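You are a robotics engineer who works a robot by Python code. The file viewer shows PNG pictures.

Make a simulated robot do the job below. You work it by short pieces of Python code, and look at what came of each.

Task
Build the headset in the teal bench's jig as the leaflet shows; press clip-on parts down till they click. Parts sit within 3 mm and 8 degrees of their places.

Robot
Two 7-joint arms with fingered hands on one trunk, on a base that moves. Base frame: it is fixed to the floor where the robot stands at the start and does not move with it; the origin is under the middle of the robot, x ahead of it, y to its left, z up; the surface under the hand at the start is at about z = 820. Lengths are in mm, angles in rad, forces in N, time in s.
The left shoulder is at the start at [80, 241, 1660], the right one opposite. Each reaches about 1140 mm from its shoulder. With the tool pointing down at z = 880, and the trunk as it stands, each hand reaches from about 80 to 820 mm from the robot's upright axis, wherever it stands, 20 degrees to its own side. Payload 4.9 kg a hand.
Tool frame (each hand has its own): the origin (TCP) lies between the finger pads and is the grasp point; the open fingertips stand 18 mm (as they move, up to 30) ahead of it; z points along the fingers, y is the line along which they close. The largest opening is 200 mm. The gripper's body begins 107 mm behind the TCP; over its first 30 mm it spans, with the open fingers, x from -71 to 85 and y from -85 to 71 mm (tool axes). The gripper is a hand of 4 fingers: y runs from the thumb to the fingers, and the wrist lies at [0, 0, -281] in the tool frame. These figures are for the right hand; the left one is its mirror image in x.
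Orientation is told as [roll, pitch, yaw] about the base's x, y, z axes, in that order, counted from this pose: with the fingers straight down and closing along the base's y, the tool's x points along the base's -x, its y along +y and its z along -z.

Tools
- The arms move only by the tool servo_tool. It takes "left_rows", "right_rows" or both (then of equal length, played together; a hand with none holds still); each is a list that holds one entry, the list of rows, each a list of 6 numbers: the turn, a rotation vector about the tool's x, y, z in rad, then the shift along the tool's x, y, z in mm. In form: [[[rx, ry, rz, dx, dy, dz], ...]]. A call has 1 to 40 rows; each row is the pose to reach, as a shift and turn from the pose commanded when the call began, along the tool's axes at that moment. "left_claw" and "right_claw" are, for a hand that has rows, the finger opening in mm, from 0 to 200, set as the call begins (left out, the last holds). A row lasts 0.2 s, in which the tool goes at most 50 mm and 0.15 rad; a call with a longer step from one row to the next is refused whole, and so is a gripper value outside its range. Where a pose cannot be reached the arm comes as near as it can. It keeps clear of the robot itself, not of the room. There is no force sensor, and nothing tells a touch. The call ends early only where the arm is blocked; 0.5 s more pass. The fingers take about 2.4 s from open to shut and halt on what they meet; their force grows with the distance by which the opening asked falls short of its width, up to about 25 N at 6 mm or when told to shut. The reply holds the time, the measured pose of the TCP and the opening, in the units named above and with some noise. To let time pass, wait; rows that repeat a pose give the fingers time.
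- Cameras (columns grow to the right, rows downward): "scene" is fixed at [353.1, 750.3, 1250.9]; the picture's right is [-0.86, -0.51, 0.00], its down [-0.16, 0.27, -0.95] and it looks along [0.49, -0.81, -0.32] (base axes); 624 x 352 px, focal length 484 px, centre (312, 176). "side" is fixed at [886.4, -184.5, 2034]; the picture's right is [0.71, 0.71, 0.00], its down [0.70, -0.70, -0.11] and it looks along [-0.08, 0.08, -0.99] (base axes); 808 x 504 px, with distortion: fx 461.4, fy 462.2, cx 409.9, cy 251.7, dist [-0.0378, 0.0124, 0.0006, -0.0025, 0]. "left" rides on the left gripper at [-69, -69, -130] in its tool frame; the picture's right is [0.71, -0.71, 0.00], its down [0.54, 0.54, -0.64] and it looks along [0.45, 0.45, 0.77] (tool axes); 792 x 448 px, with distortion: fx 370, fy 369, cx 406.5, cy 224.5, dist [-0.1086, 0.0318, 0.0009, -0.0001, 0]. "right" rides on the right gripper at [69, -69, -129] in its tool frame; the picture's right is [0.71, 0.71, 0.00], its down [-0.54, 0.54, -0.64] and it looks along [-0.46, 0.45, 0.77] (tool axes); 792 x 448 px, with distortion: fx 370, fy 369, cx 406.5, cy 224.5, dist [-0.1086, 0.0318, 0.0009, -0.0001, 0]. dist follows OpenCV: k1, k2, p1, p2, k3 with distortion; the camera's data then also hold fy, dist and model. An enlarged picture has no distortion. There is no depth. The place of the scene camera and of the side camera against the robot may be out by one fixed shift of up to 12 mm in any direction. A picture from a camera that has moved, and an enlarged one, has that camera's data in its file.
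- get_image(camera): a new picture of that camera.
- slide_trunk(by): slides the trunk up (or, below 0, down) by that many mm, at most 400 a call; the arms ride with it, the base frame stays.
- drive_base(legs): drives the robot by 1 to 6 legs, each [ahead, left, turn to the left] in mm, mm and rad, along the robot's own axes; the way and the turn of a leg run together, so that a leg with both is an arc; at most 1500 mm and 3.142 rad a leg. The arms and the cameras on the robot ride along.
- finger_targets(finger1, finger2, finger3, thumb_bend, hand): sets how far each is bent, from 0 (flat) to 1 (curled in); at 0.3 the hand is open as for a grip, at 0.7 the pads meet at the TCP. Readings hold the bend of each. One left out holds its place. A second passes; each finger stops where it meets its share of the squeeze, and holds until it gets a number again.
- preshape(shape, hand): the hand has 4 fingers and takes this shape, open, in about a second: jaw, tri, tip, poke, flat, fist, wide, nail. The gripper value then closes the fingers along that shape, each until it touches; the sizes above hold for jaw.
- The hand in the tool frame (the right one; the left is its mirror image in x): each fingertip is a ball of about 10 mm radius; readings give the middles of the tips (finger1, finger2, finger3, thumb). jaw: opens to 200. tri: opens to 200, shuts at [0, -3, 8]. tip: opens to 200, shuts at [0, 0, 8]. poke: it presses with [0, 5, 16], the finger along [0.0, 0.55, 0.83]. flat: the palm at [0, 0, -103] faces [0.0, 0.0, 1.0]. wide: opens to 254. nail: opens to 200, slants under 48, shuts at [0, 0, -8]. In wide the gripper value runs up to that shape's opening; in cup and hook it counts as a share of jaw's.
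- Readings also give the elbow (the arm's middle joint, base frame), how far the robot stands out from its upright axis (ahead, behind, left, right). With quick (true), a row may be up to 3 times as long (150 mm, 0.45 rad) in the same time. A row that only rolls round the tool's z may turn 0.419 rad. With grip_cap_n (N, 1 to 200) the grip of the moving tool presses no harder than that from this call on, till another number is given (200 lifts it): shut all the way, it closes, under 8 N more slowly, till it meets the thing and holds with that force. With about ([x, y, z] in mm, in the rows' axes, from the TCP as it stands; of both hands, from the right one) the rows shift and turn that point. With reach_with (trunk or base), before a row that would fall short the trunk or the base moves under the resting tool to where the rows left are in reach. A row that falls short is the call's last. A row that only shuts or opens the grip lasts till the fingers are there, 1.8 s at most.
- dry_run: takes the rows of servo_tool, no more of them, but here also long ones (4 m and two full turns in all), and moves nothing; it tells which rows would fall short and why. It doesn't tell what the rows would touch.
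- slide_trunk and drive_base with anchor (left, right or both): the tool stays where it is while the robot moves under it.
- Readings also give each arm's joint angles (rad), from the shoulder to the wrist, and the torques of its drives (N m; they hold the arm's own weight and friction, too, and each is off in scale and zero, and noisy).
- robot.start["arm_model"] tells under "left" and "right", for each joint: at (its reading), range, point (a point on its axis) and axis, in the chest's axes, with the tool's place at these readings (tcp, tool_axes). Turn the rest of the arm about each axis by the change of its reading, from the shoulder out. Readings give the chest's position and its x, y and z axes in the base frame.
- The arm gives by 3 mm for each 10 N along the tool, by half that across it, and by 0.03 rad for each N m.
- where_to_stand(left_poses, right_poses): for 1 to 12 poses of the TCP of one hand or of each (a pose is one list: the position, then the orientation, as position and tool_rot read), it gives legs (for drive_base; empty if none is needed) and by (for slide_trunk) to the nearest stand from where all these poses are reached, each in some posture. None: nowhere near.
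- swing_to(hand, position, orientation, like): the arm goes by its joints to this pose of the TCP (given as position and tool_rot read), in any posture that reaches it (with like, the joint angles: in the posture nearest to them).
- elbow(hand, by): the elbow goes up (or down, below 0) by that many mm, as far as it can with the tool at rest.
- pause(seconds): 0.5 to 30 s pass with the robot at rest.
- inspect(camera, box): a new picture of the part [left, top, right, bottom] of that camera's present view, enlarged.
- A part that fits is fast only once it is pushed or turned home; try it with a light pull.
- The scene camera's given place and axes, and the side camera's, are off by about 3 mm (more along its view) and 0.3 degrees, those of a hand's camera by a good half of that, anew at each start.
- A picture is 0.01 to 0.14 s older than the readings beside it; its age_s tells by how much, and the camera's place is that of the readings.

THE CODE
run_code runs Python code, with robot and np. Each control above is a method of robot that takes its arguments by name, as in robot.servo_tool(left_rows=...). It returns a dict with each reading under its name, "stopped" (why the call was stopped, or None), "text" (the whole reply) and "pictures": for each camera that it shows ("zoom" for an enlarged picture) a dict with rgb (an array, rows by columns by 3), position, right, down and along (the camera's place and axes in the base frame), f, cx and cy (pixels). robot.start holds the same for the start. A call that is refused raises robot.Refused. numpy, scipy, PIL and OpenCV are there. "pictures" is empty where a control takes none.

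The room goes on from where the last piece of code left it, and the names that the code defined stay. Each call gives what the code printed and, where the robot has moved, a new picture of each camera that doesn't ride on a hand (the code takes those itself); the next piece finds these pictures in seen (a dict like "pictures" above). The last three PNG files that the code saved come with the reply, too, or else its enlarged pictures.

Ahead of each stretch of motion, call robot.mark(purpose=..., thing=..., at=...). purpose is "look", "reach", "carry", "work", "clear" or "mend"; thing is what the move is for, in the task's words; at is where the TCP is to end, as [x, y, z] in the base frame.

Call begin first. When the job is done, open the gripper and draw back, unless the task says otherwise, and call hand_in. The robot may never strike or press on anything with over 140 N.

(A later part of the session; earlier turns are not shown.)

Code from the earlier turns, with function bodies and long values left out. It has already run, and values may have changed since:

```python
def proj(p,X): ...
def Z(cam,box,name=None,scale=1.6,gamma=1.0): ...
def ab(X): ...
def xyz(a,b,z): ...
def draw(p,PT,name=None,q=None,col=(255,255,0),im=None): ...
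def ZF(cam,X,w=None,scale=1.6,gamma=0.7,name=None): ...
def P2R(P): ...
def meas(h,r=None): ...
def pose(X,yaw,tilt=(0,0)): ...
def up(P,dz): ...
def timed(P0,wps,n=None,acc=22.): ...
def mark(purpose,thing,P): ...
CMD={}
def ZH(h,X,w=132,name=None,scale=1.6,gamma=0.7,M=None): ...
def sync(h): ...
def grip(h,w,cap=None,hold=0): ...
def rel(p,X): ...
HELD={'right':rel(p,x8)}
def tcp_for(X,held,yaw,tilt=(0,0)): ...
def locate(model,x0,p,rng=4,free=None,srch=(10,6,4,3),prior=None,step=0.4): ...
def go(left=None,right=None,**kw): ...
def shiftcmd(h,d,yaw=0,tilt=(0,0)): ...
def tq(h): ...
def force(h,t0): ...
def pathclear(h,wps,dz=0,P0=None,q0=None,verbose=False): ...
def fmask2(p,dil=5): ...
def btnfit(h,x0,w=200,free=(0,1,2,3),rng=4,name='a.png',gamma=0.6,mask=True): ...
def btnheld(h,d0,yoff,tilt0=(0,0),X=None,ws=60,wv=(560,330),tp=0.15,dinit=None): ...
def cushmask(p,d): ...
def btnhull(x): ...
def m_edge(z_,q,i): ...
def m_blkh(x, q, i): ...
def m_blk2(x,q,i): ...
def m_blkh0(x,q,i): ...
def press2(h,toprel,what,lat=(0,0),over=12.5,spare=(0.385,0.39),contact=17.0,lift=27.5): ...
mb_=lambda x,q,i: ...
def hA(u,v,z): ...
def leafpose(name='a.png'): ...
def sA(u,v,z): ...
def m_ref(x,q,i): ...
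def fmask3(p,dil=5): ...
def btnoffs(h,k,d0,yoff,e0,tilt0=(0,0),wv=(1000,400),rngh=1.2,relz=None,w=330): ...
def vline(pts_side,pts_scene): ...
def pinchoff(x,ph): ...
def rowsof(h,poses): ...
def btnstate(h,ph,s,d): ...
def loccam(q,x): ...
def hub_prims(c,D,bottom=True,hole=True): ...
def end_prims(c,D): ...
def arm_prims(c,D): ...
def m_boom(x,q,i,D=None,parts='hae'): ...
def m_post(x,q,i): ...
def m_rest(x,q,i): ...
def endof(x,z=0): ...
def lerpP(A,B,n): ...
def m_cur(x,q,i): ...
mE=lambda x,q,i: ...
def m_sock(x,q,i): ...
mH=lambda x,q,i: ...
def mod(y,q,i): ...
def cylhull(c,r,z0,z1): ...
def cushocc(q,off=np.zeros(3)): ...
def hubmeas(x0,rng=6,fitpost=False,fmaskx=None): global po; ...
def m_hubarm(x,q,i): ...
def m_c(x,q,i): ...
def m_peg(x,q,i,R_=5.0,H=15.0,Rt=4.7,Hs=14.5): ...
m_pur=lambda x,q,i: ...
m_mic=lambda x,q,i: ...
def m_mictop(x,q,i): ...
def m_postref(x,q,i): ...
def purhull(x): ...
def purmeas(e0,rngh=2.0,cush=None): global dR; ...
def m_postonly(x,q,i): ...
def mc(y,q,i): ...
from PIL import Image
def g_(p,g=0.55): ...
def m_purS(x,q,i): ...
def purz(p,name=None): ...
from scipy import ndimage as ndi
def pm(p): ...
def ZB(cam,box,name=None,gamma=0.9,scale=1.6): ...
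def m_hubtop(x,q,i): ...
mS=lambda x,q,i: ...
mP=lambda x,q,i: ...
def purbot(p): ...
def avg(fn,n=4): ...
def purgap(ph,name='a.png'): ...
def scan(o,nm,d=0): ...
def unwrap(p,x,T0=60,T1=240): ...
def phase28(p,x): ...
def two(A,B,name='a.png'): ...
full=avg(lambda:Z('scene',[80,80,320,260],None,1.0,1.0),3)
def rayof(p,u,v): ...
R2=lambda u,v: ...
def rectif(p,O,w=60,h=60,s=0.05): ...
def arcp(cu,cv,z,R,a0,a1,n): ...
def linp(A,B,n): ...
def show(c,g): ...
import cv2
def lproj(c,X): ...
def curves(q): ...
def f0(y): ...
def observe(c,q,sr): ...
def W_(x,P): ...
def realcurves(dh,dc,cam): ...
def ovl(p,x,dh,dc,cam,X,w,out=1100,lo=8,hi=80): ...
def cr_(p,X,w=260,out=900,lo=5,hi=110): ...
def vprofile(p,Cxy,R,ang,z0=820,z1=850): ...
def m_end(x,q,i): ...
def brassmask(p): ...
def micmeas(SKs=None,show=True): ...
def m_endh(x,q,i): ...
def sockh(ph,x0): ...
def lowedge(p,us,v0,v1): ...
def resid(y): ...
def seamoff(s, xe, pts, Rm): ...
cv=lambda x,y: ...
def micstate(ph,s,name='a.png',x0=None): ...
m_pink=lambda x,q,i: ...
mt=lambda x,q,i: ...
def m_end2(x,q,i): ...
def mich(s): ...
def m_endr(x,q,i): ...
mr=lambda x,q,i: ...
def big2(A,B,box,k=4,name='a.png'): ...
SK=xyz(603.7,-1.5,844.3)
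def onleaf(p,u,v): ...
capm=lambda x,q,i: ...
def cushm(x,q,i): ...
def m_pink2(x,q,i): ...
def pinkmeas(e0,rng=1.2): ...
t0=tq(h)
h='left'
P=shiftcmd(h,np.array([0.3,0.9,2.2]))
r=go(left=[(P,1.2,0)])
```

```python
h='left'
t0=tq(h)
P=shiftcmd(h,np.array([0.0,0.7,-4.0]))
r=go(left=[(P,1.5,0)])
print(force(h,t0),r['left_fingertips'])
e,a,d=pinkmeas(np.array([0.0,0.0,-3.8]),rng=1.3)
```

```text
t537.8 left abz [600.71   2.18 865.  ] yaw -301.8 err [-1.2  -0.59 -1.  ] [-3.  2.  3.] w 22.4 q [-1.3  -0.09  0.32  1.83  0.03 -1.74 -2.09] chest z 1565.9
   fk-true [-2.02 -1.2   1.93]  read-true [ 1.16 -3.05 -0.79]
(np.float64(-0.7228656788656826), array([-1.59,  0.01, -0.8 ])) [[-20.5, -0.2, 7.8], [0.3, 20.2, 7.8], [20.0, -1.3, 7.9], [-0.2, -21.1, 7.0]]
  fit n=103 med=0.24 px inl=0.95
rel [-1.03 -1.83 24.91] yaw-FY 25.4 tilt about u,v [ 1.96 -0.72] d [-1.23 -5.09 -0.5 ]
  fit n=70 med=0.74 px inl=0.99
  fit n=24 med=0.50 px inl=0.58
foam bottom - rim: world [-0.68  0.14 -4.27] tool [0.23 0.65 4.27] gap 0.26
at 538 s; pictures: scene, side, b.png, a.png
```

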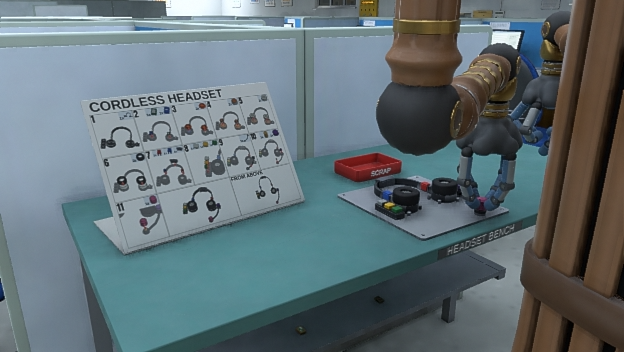

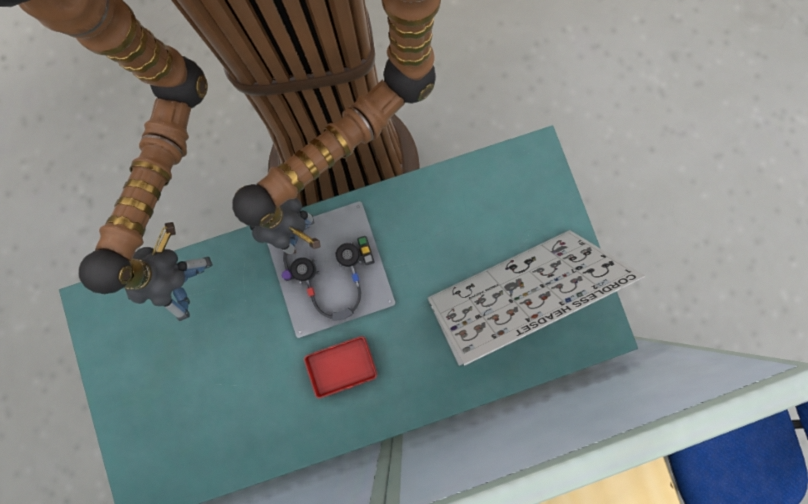

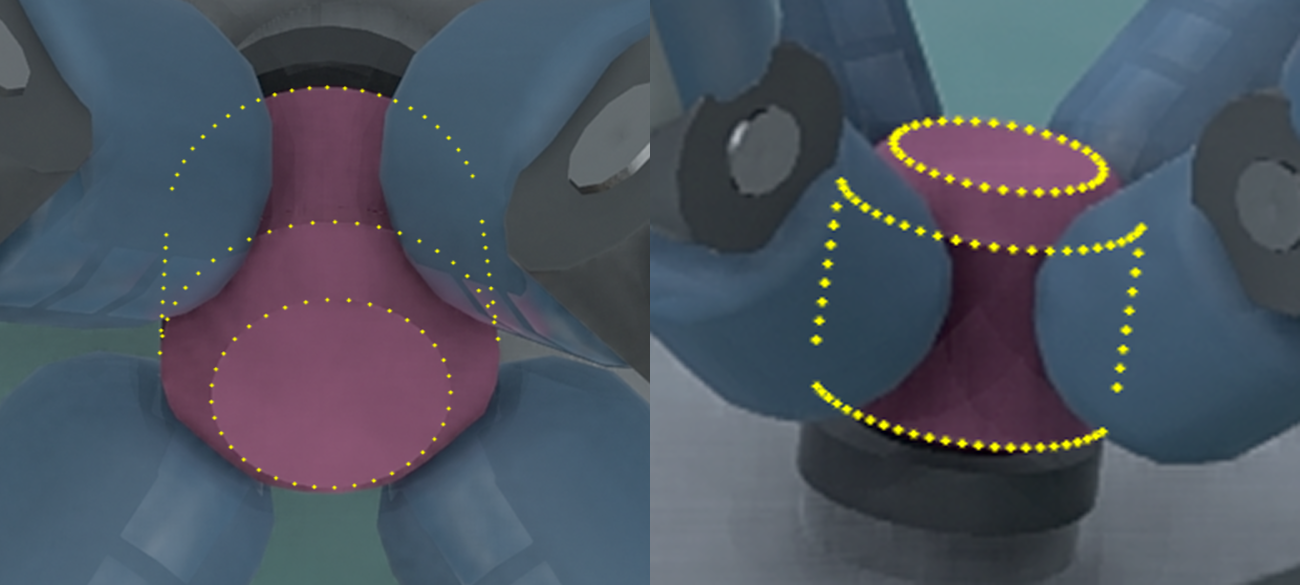

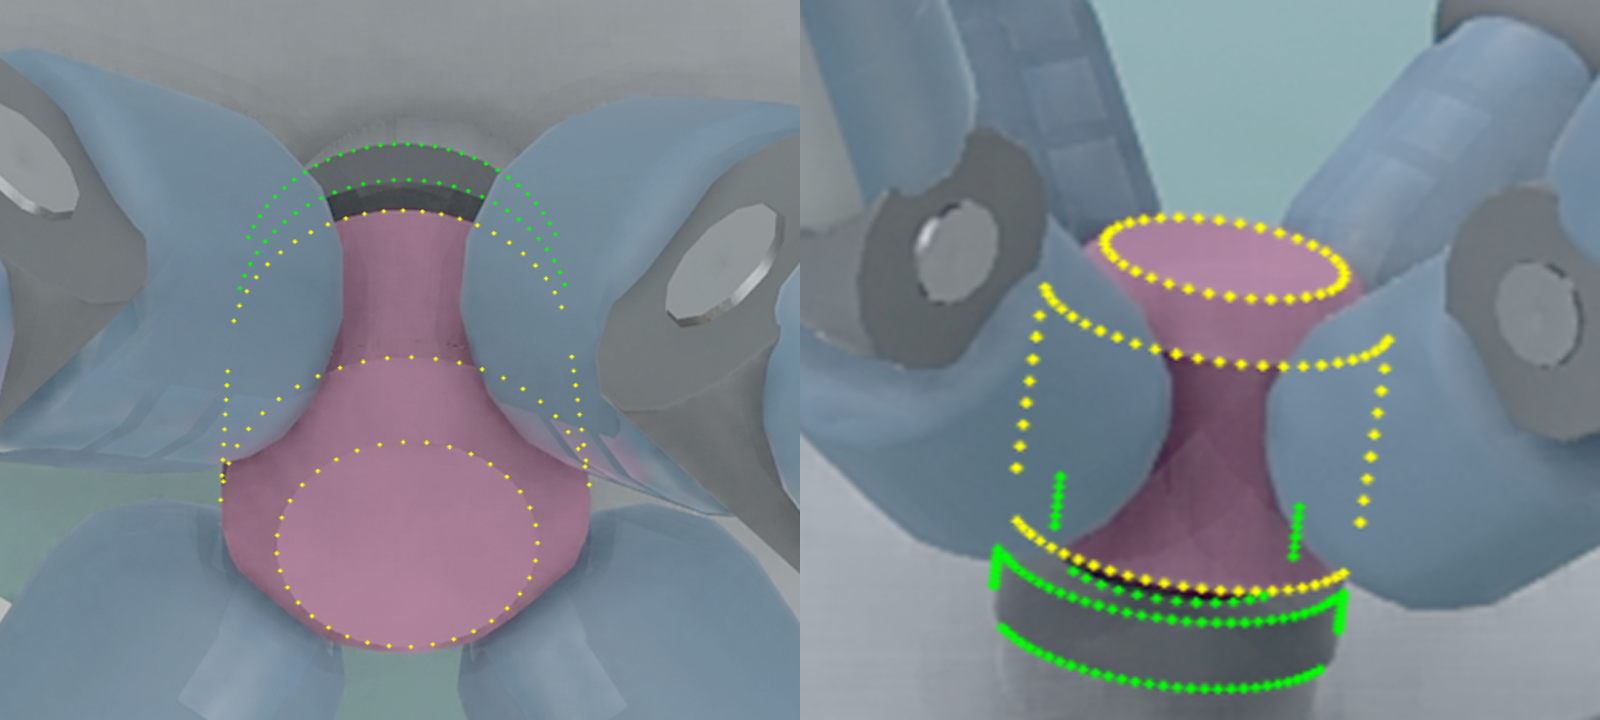

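```python
h='left'
mark('clear','pink foam',up(CMD[h],45))
grip(h,44,cap=200)
print(HELD['left'])
HELD['left']=HELD['left']+[0,0,1.2]
e,a,d=pinkmeas(np.array([0.0,0.0,-5.7]),rng=1.3)
s=avg(lambda:ZF('scene',SK+[0,0,10],w=104),5); FOAM0=s
Image.fromarray(cv2.resize(g_(s,0.55),None,fx=4,fy=4,interpolation=cv2.INTER_CUBIC)[200*4:420*4,380*4:630*4]).save('c.png')
```

```text
t539.1 left abz [600.44   1.83 865.1 ] yaw -301.8 err [-1.6  -0.79 -0.9 ] [-3.  2.  3.] w 44.8 q [-1.3  -0.09  0.32  1.83  0.03 -1.74 -2.09] chest z 1565.9
   fk-true [-2.91 -1.52  1.54]  read-true [ 0.89 -3.41 -0.69]
[[-31.0, -0.3, 8.7], [-0.6, 30.9, 8.2], [30.8, 0.4, 7.8], [0.0, -31.9, 8.2]]
[-1.03 -1.83 24.91]
  fit n=188 med=0.24 px inl=0.97
rel [-1.45 -2.73 26.16] yaw-FY 25.4 tilt about u,v [ 0.31 -0.42] d [-1.45 -4.8  -0.44]
  fit n=61 med=0.39 px inl=0.85
  fit n=54 med=0.87 px inl=0.63
foam bottom - rim: world [-0.18 -0.15 -5.4 ] tool [0.21 0.07 5.4 ] gap 0.03
at 539 s; pictures: scene, side, b.png, a.png, c.png
```

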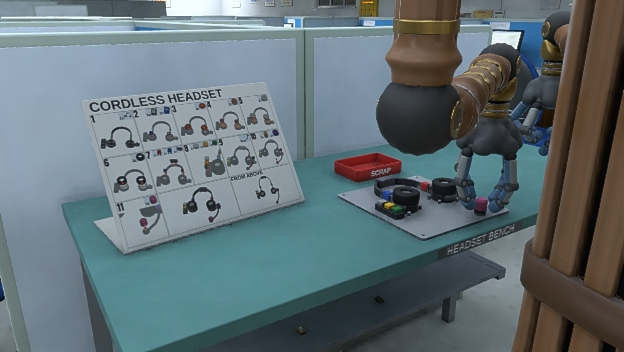

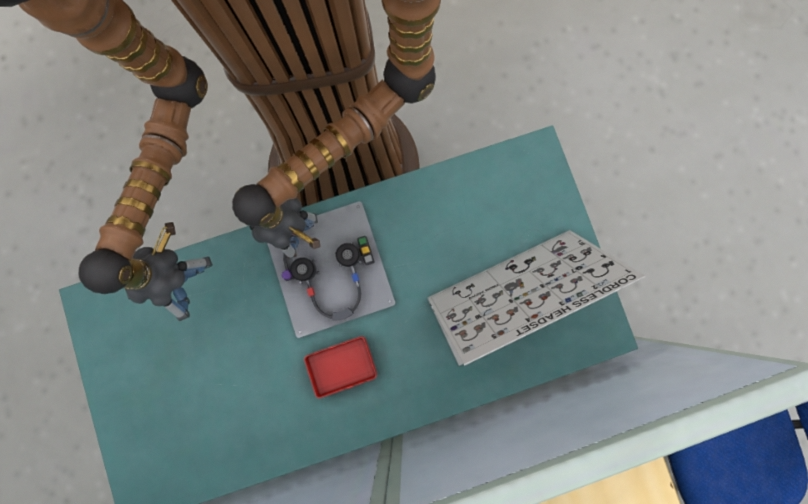

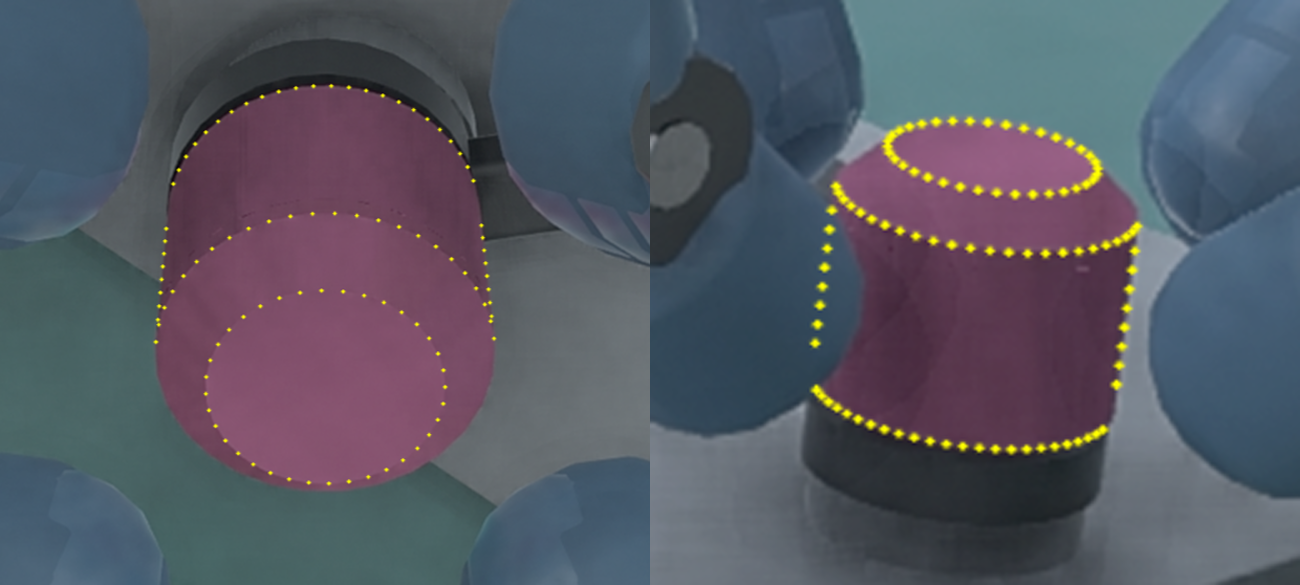

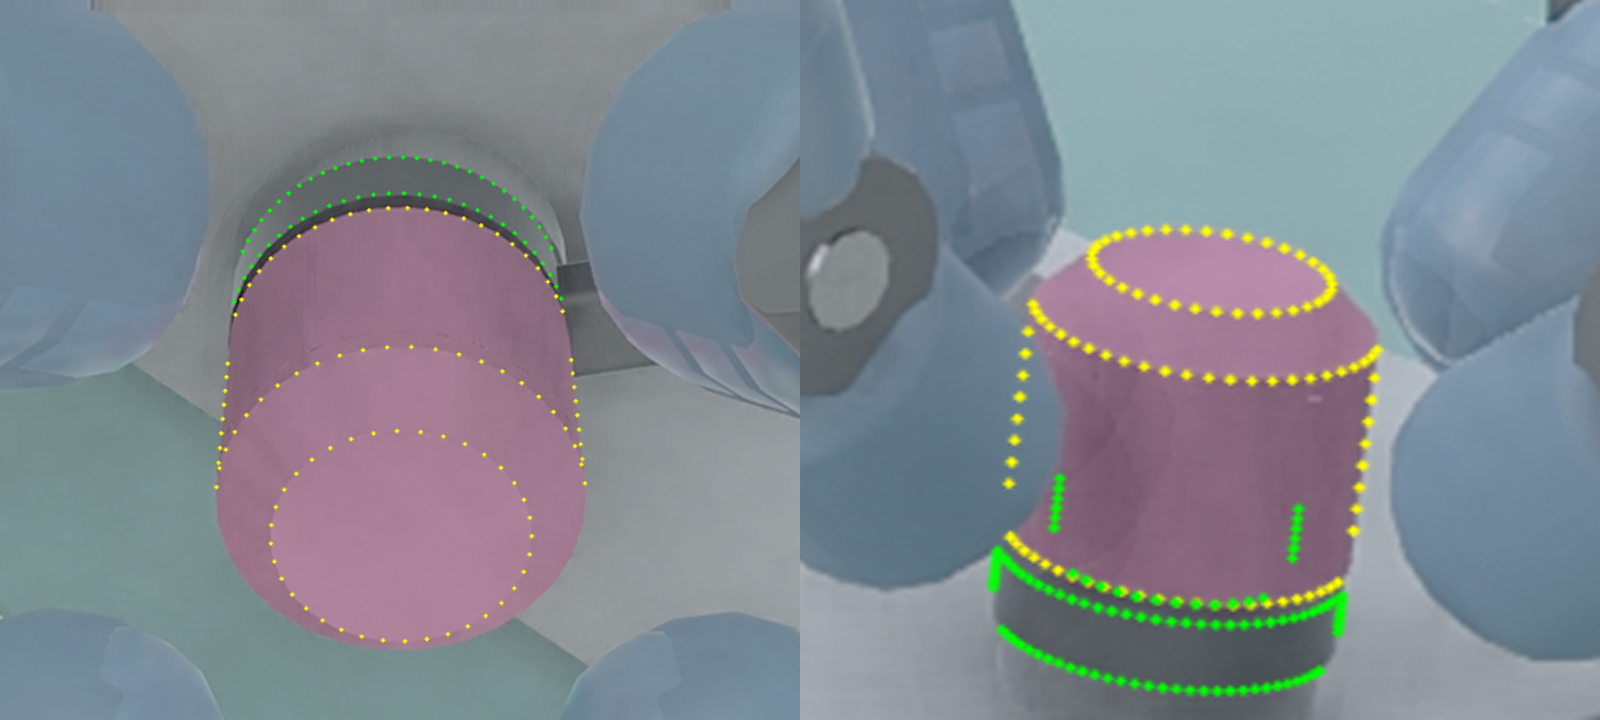

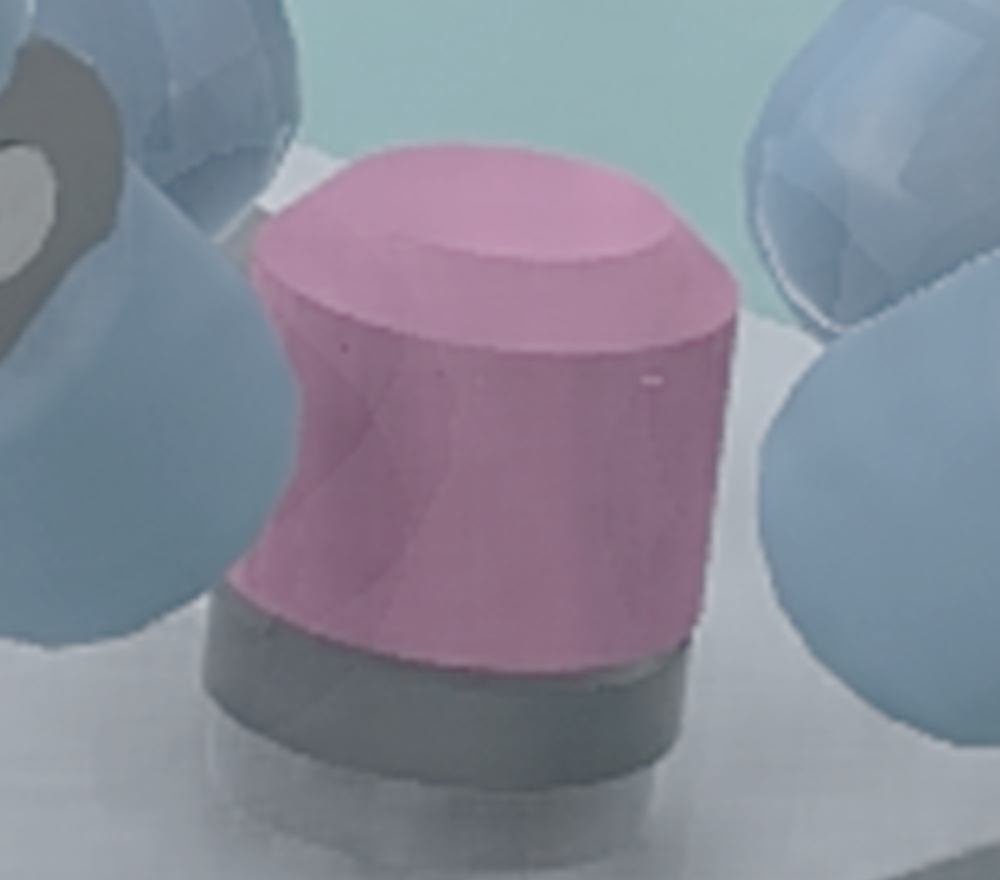

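```python
sync('left'); sync('right')
WL=pose(xyz(630,270,925),np.radians(-285))
wl=[(up(CMD['left'],45),20,12),(WL,45,0)]
HR=tcp_for(xyz(709.6,-43.0,857.7+7),np.array([2.0,-1.0,20.5]),np.radians(-100))
wr=[(pose(xyz(690,-90,912),np.radians(-103)),35,25),(HR,14,0)]
Ll=timed(CMD['left'],wl); Lr=timed(CMD['right'],wr); n=max(len(Ll),len(Lr))
print([round(np.linalg.norm((a_-b_)[:2])) for a_,b_ in zip(timed(CMD['left'],wl,n),timed(CMD['right'],wr,n))])
pathclear('left',wl); pathclear('right',wr)
```

```text
[264, 235, 221, 228, 237, 248, 271, 300, 320, 325]
10 rows {'fore': 371, 'wrist': 362, 'neck': 304, 'hand': 192, 'cam': 252, 'wall_hand': 517, 'wall_cam': 512, '-err': -0.0} q [-1.06 -0.57  0.45  2.28  0.25 -1.75 -2.06]
10 rows {'fore': 416, 'wrist': 407, 'neck': 364, 'hand': 277, 'cam': 388, 'wall_hand': 436, 'wall_cam': 569, '-err': -0.0} q [ 0.02 -0.17 -0.28  1.95 -0.05 -1.78 -0.21]
at 539 s; pictures: none, as the robot has not moved
```

```python
wr=[(shiftcmd('right',xyz(8,18,0)-xyz(0,0,0)),7,4),(pose(xyz(695,-85,910),np.radians(-103)),40,25),(HR,14,0)]
Ll=timed(CMD['left'],wl); Lr=timed(CMD['right'],wr); n=max(len(Ll),len(Lr))
dd=[round(np.linalg.norm((a_-b_)[:2])) for a_,b_ in zip(timed(CMD['left'],wl,n),timed(CMD['right'],wr,n))]; print(dd)
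assert min(dd)>=238
mark('reach','purple cap',HR)
r=go(left=wl,right=wr,grip_cap_n=200)
print(r['right_fingertips'])
ph=avg(lambda:ZH('right',xyz(709.6,-43,852),w=200),2)
x=locate(m_pur,np.r_[xyz(709.6,-43,846.8),0,0,0],fmask2(ph),rng=5,free=(0,1)); print(ab(x[:3]),rel(ph,x[:3]+[0,0,10.9]))
draw(ph,m_pur(x,ph,0),'b.png',im=g_(ph,0.6))
A_=ZF('scene',xyz(711,-49,852),w=52,gamma=0.55,name='a.png')
```

```text
[272, 266, 264, 270, 271, 272, 273, 285, 307, 322, 325]
t542.2 left abz [632.75 273.03 924.8 ] yaw -285.0 err [ 3.81  1.49 -0.2 ] [ 5. -1.  0.] w 44.9 q [-1.11 -0.59  0.47  2.29  0.26 -1.75 -2.03] chest z 1564.8
t542.2 right abz [709.97 -42.92 884.5 ] yaw -100.2 err [-0.27  2.05 -0.7 ] [-3.  6. -3.] w 0.0 q [ 0.01 -0.19 -0.27  1.96 -0.05 -1.79 -0.2 ] chest z 1564.8
   fk-true [-2.64 -2.31  0.22]  read-true [ 3.65 -0.38 -0.89]
   fk-true [-7.81  3.63 -4.61]  read-true [-2.44  1.52 -5.17]
[[33.8, 0.5, -39.6], [-0.1, 34.0, -39.0], [-34.9, -0.2, -38.3], [0.1, 0.0, 7.9]]
  fit n=45 med=0.51 px inl=0.87
[708.5  -43.61 846.8 ] [-0.15 -1.47 26.81]
at 542 s; pictures: scene, side, b.png, a.png
```

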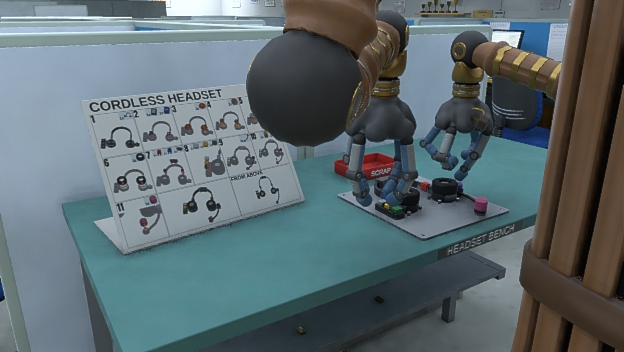

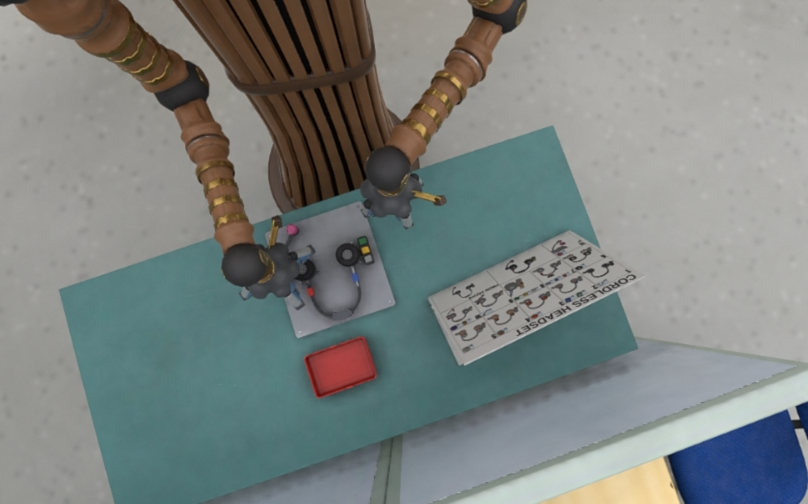

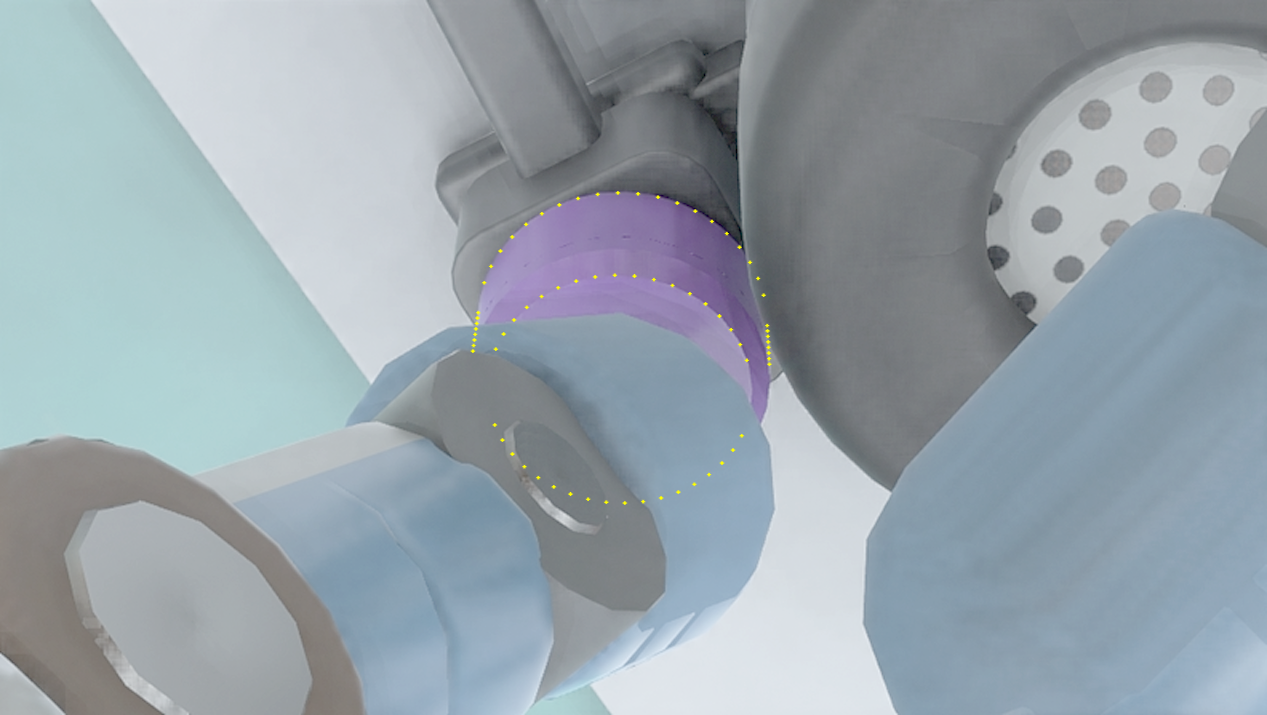

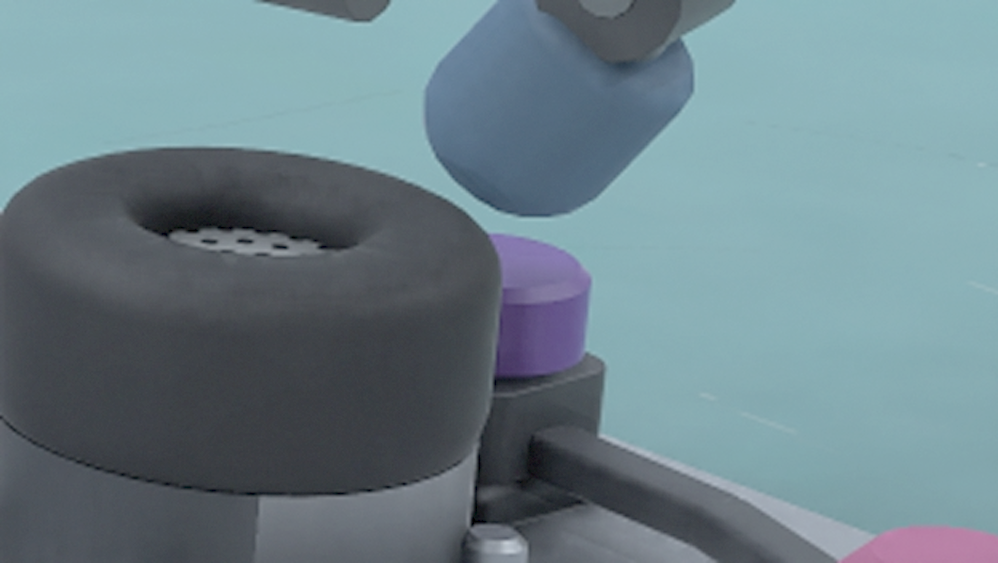

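```python
h='right'
Xq=xyz(711.2,-49.0,844.5)
def capz(p):
    M=pm(p); out=[]
    d=np.array(p['position'])-Xq; d[2]=0; d/=np.linalg.norm(d); s_=np.cross([0,0,1],d)
    for du in (3,4.5,6):
        base=Xq+d*np.sqrt(11.9**2-du**2)+s_*du
        zs=np.arange(839,850,0.05); U=proj(p,np.c_[np.tile(base[:2],(len(zs),1)),zs]); v=ndi.map_coordinates(M,[U[:,1],U[:,0]],order=1)
        lo,hi=v[:30].mean(),v[-30:].mean(); out.append(zs[np.argmax(v>(lo+hi)/2)])
    return round(float(np.median(out)),2)
z0=capz(A_); print('start',z0)
RmR=P2R(meas(h)); t0=tq(h); shots=[A_]
mark('work','purple cap',up(CMD[h],-22))
for k,dv in enumerate(([-1.2,-0.8,11.0],[0,-0.9,4.0],[0,-0.9,4.0],[0,-0.9,4.0])):
    r=go(right=[(shiftcmd(h,RmR@np.array(dv)),4,0)],grip_cap_n=200)
    B_=ZF('scene',xyz(711,-49,852),w=52,gamma=0.55); shots.append(B_)
    print('   ',force(h,t0),r['right_fingertips'][3],'cap z',capz(B_))
    if capz(B_)<z0-0.8: break
two(A_,B_)
```

```text
start 844.5
t543.3 right abz [708.89 -44.12 874.8 ] yaw -100.1 err [-0.71  2.53  0.59] [-3.  7. -2.] w 0.0 q [ 0.01 -0.19 -0.27  1.94 -0.05 -1.76 -0.21] chest z 1565.7
   fk-true [-7.33  2.29 -1.54]  read-true [-3.04  1.75 -3.88]
    (np.float64(-3.251611647625887), array([ 2.4 , -0.29, -4.6 ])) [0.1, 0.9, 7.2] cap z 844.85
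t544.3 right abz [708.21 -46.36 875.1 ] yaw -100.1 err [-1.4   0.68  4.89] [-3.  5. -2.] w 0.0 q [ 0.01 -0.19 -0.27  1.94 -0.06 -1.76 -0.21] chest z 1565.7
   fk-true [-8.24  2.38  1.14]  read-true [-2.84 -0.21  0.42]
    (np.float64(-11.665105961347829), array([  5.52,   1.11, -14.31])) [-0.4, 1.7, 6.7] cap z 844.9
t545.2 right abz [707.36 -45.55 873.8 ] yaw -100.0 err [-0.89  1.63  7.58] [-5.  3. -1.] w 0.0 q [ 0.01 -0.2  -0.27  1.94 -0.06 -1.76 -0.21] chest z 1565.0
   fk-true [-7.21  1.61  4.34]  read-true [-2.81  0.87  3.11]
    (np.float64(-21.30450275178783), array([  7.01,  -1.52, -25.42])) [0.0, 2.9, 6.7] cap z 844.8
t546.1 right abz [707.41 -45.19 873.3 ] yaw -100.0 err [ 0.22  1.79 11.08] [-5.  1. -1.] w 0.0 q [ 0.02 -0.2  -0.26  1.95 -0.06 -1.75 -0.21] chest z 1565.6
   fk-true [-6.03  1.9   9.27]  read-true [-1.88  1.5   6.61]
    (np.float64(-29.938149430985316), array([  9.13,  -2.92, -35.52])) [0.4, 3.5, 5.6] cap z 844.8
at 546 s; pictures: scene, side, a.png
```

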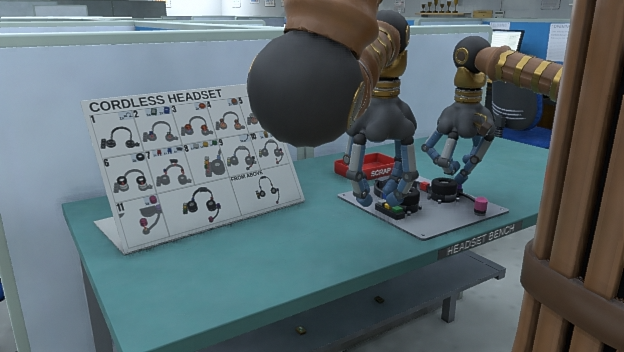

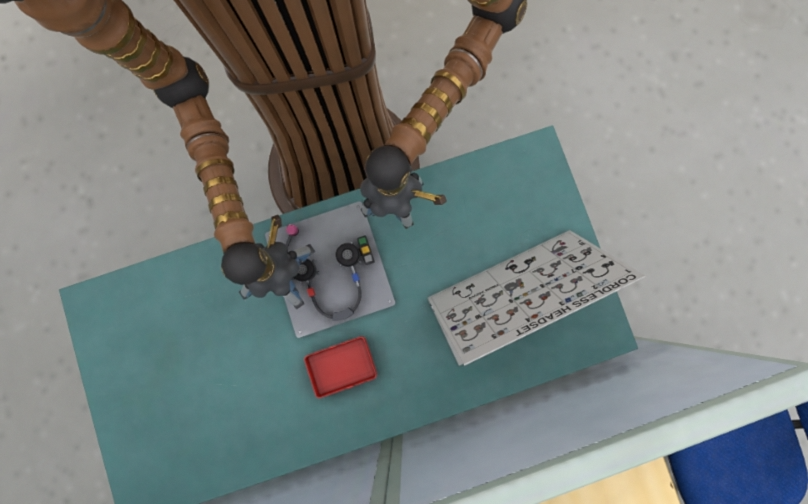

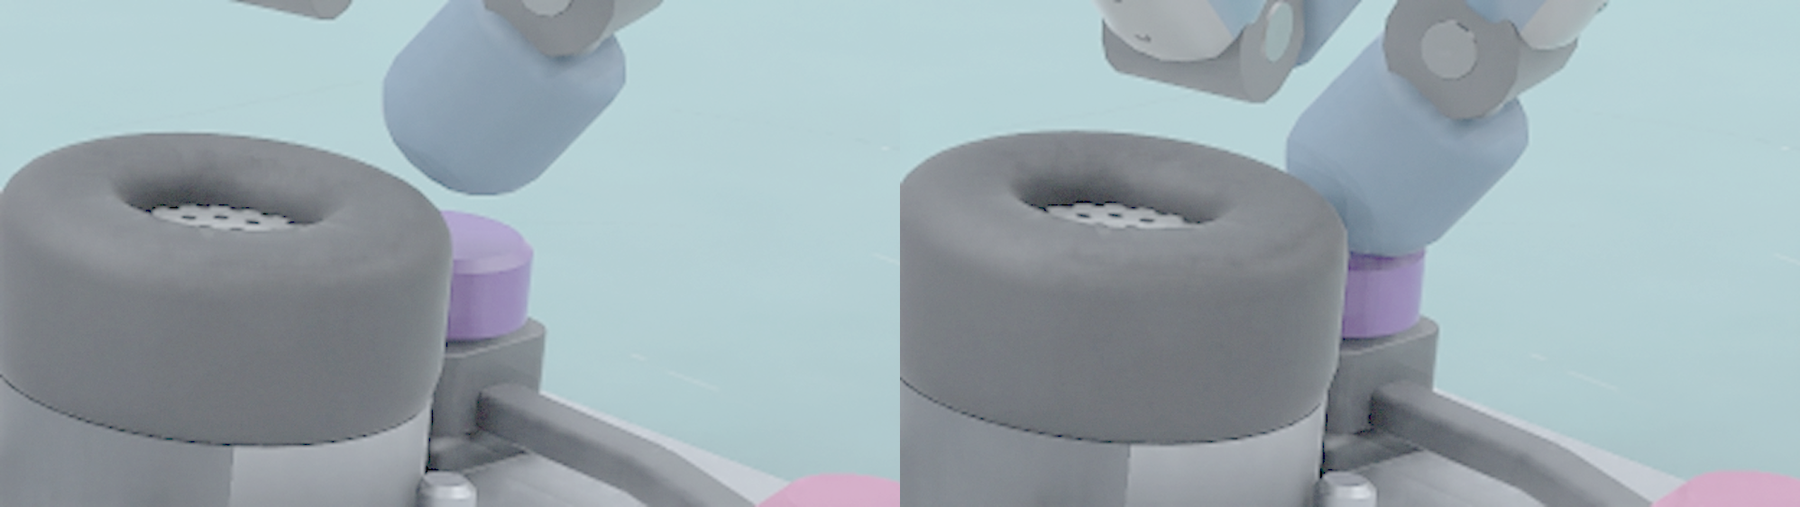

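```python
pb=avg(lambda:ZH('right',xyz(697,-44,835),w=132),8)
cr=pb['rgb'].astype(float).mean(2); print(np.percentile(cr[150:500,350:950],[2,50,98]))
sub=cr[130:560,330:960]; lo,hi=np.percentile(sub,[1,75]); Image.fromarray((np.clip((sub-lo)/(hi-lo),0,1)**0.8*255).astype(np.uint8)).resize((1260,860),Image.BICUBIC).save('b.png')
Sm=avg(lambda:ZF('scene',xyz(660,-25,835),w=104),20)
def enh(p,X,w,hh,k,plo=1,phi=70):
    u,v=proj(p,X)[0]; cr=p['rgb'][int(v-hh/2):int(v+hh/2),int(u-w/2):int(u+w/2)].astype(float).mean(2); lo,hi=np.percentile(cr,[plo,phi])
    return cv2.resize((np.clip((cr-lo)/(hi-lo),0,1)**0.8*255).astype(np.uint8),None,fx=k,fy=k,interpolation=cv2.INTER_CUBIC)
Image.fromarray(enh(Sm,xyz(701,-46,834),100,100,10,1,60)).save('a.png')
Image.fromarray(enh(Sm,xyz(603.5,-1.5,833),150,110,8,1,90)).save('c.png')
```

```text
[ 26.67  86.   180.  ]
at 546 s; pictures: b.png, a.png, c.png
```

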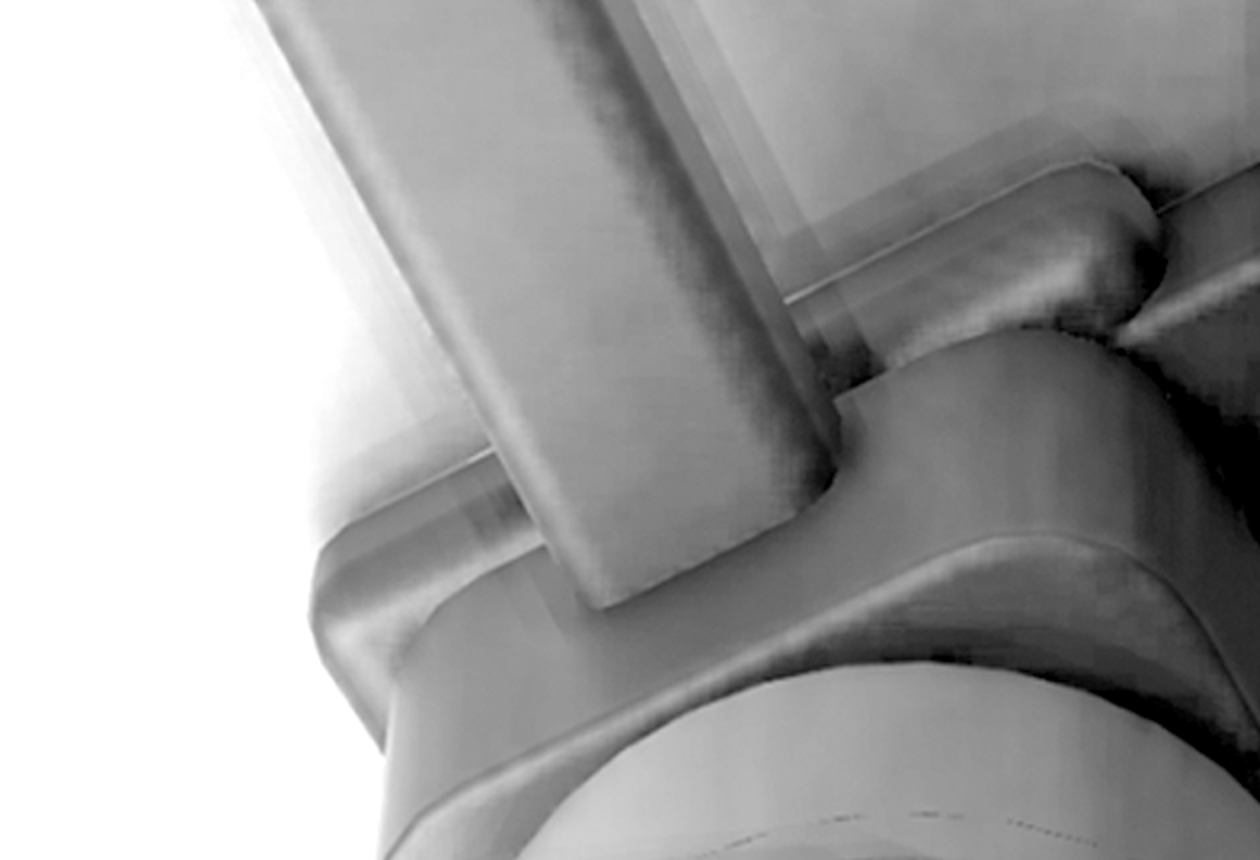

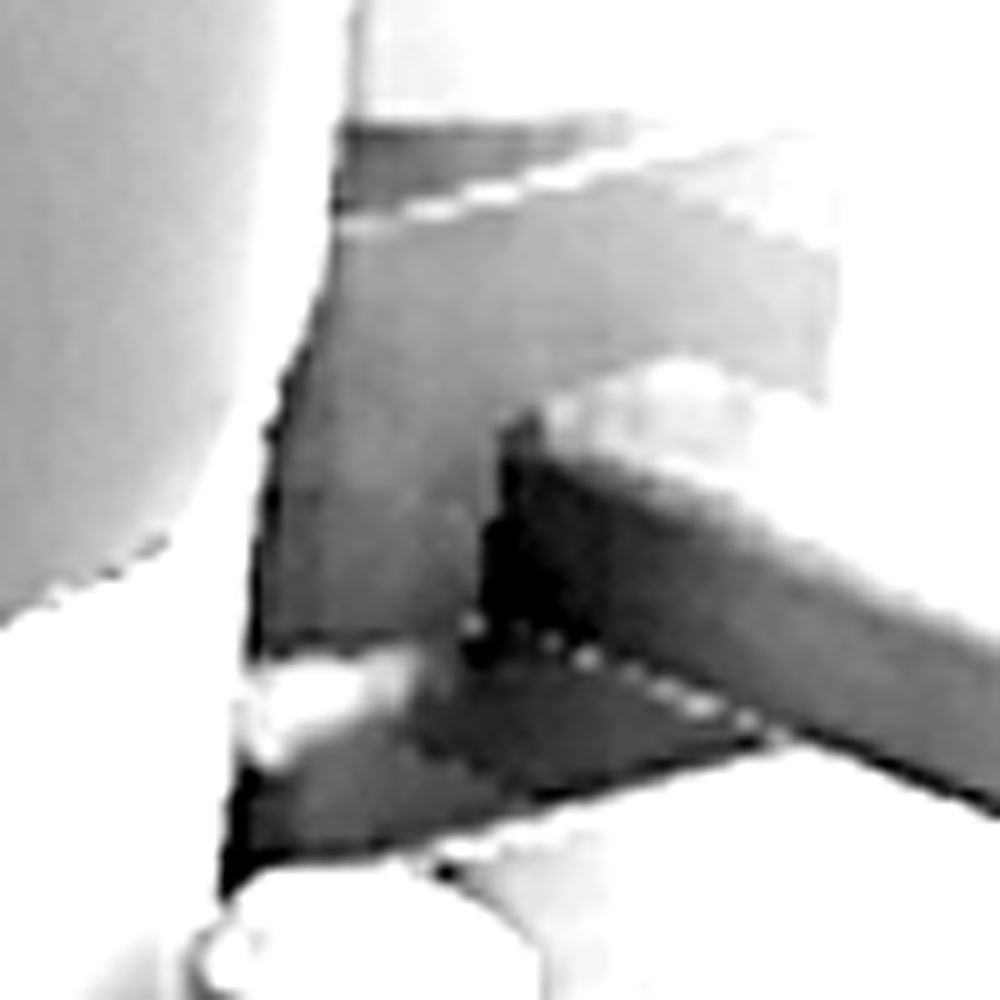

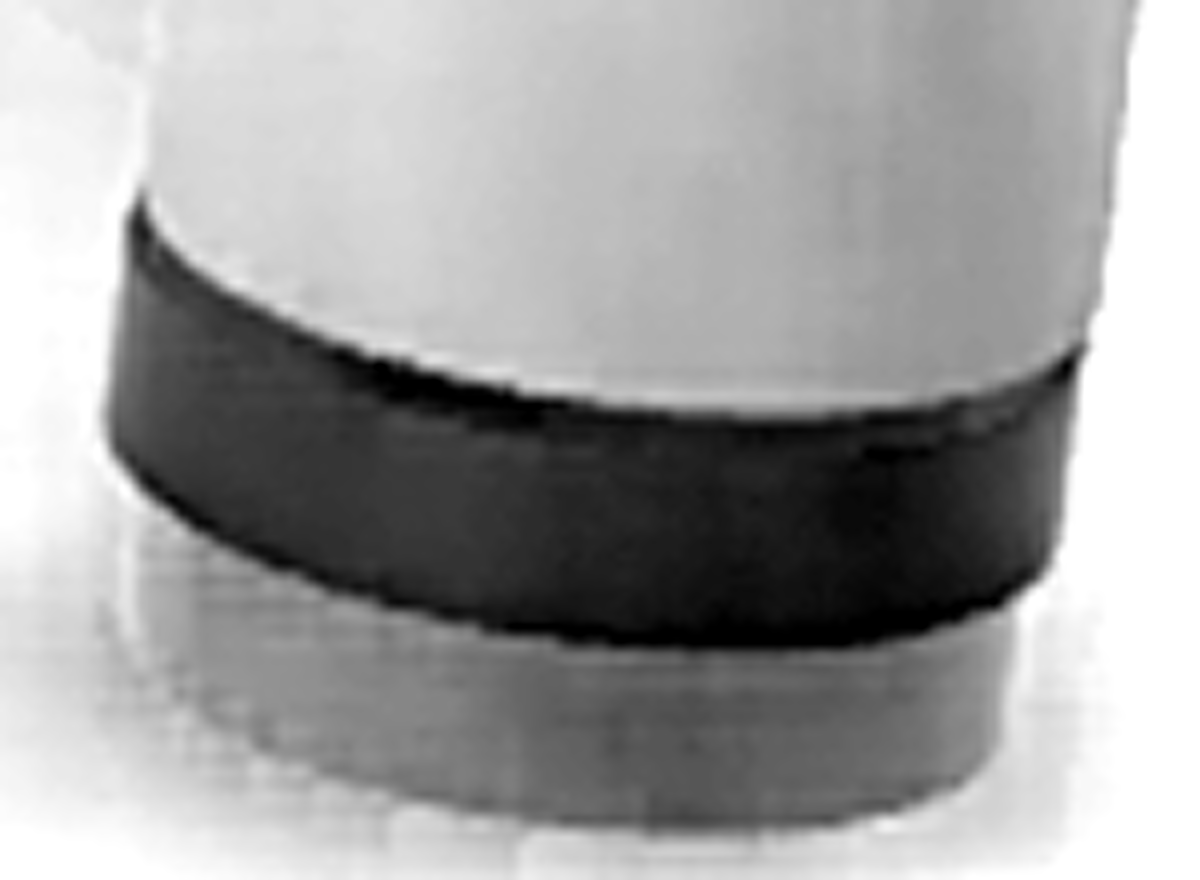

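```python
LFf=avg(lambda:Z('scene',[150,180,254,239],None,1.6,1.0),16)
If=rectif(LFf,onleaf(full,684/2,515/2),52,64,0.05); Image.fromarray(np.clip((If-12)*2.6,0,255).astype(np.uint8)).save('a.png')
Ia=rectif(LFf,onleaf(full,667/2,546/2),16,16,0.02); Ib=rectif(LFf,onleaf(full,697/2,494/2),16,16,0.02)
Image.fromarray(np.clip((np.hstack([Ia,Ib])-8)*3.2,0,255).astype(np.uint8)).save('b.png')
```

```text
at 546 s; pictures: a.png, b.png
```

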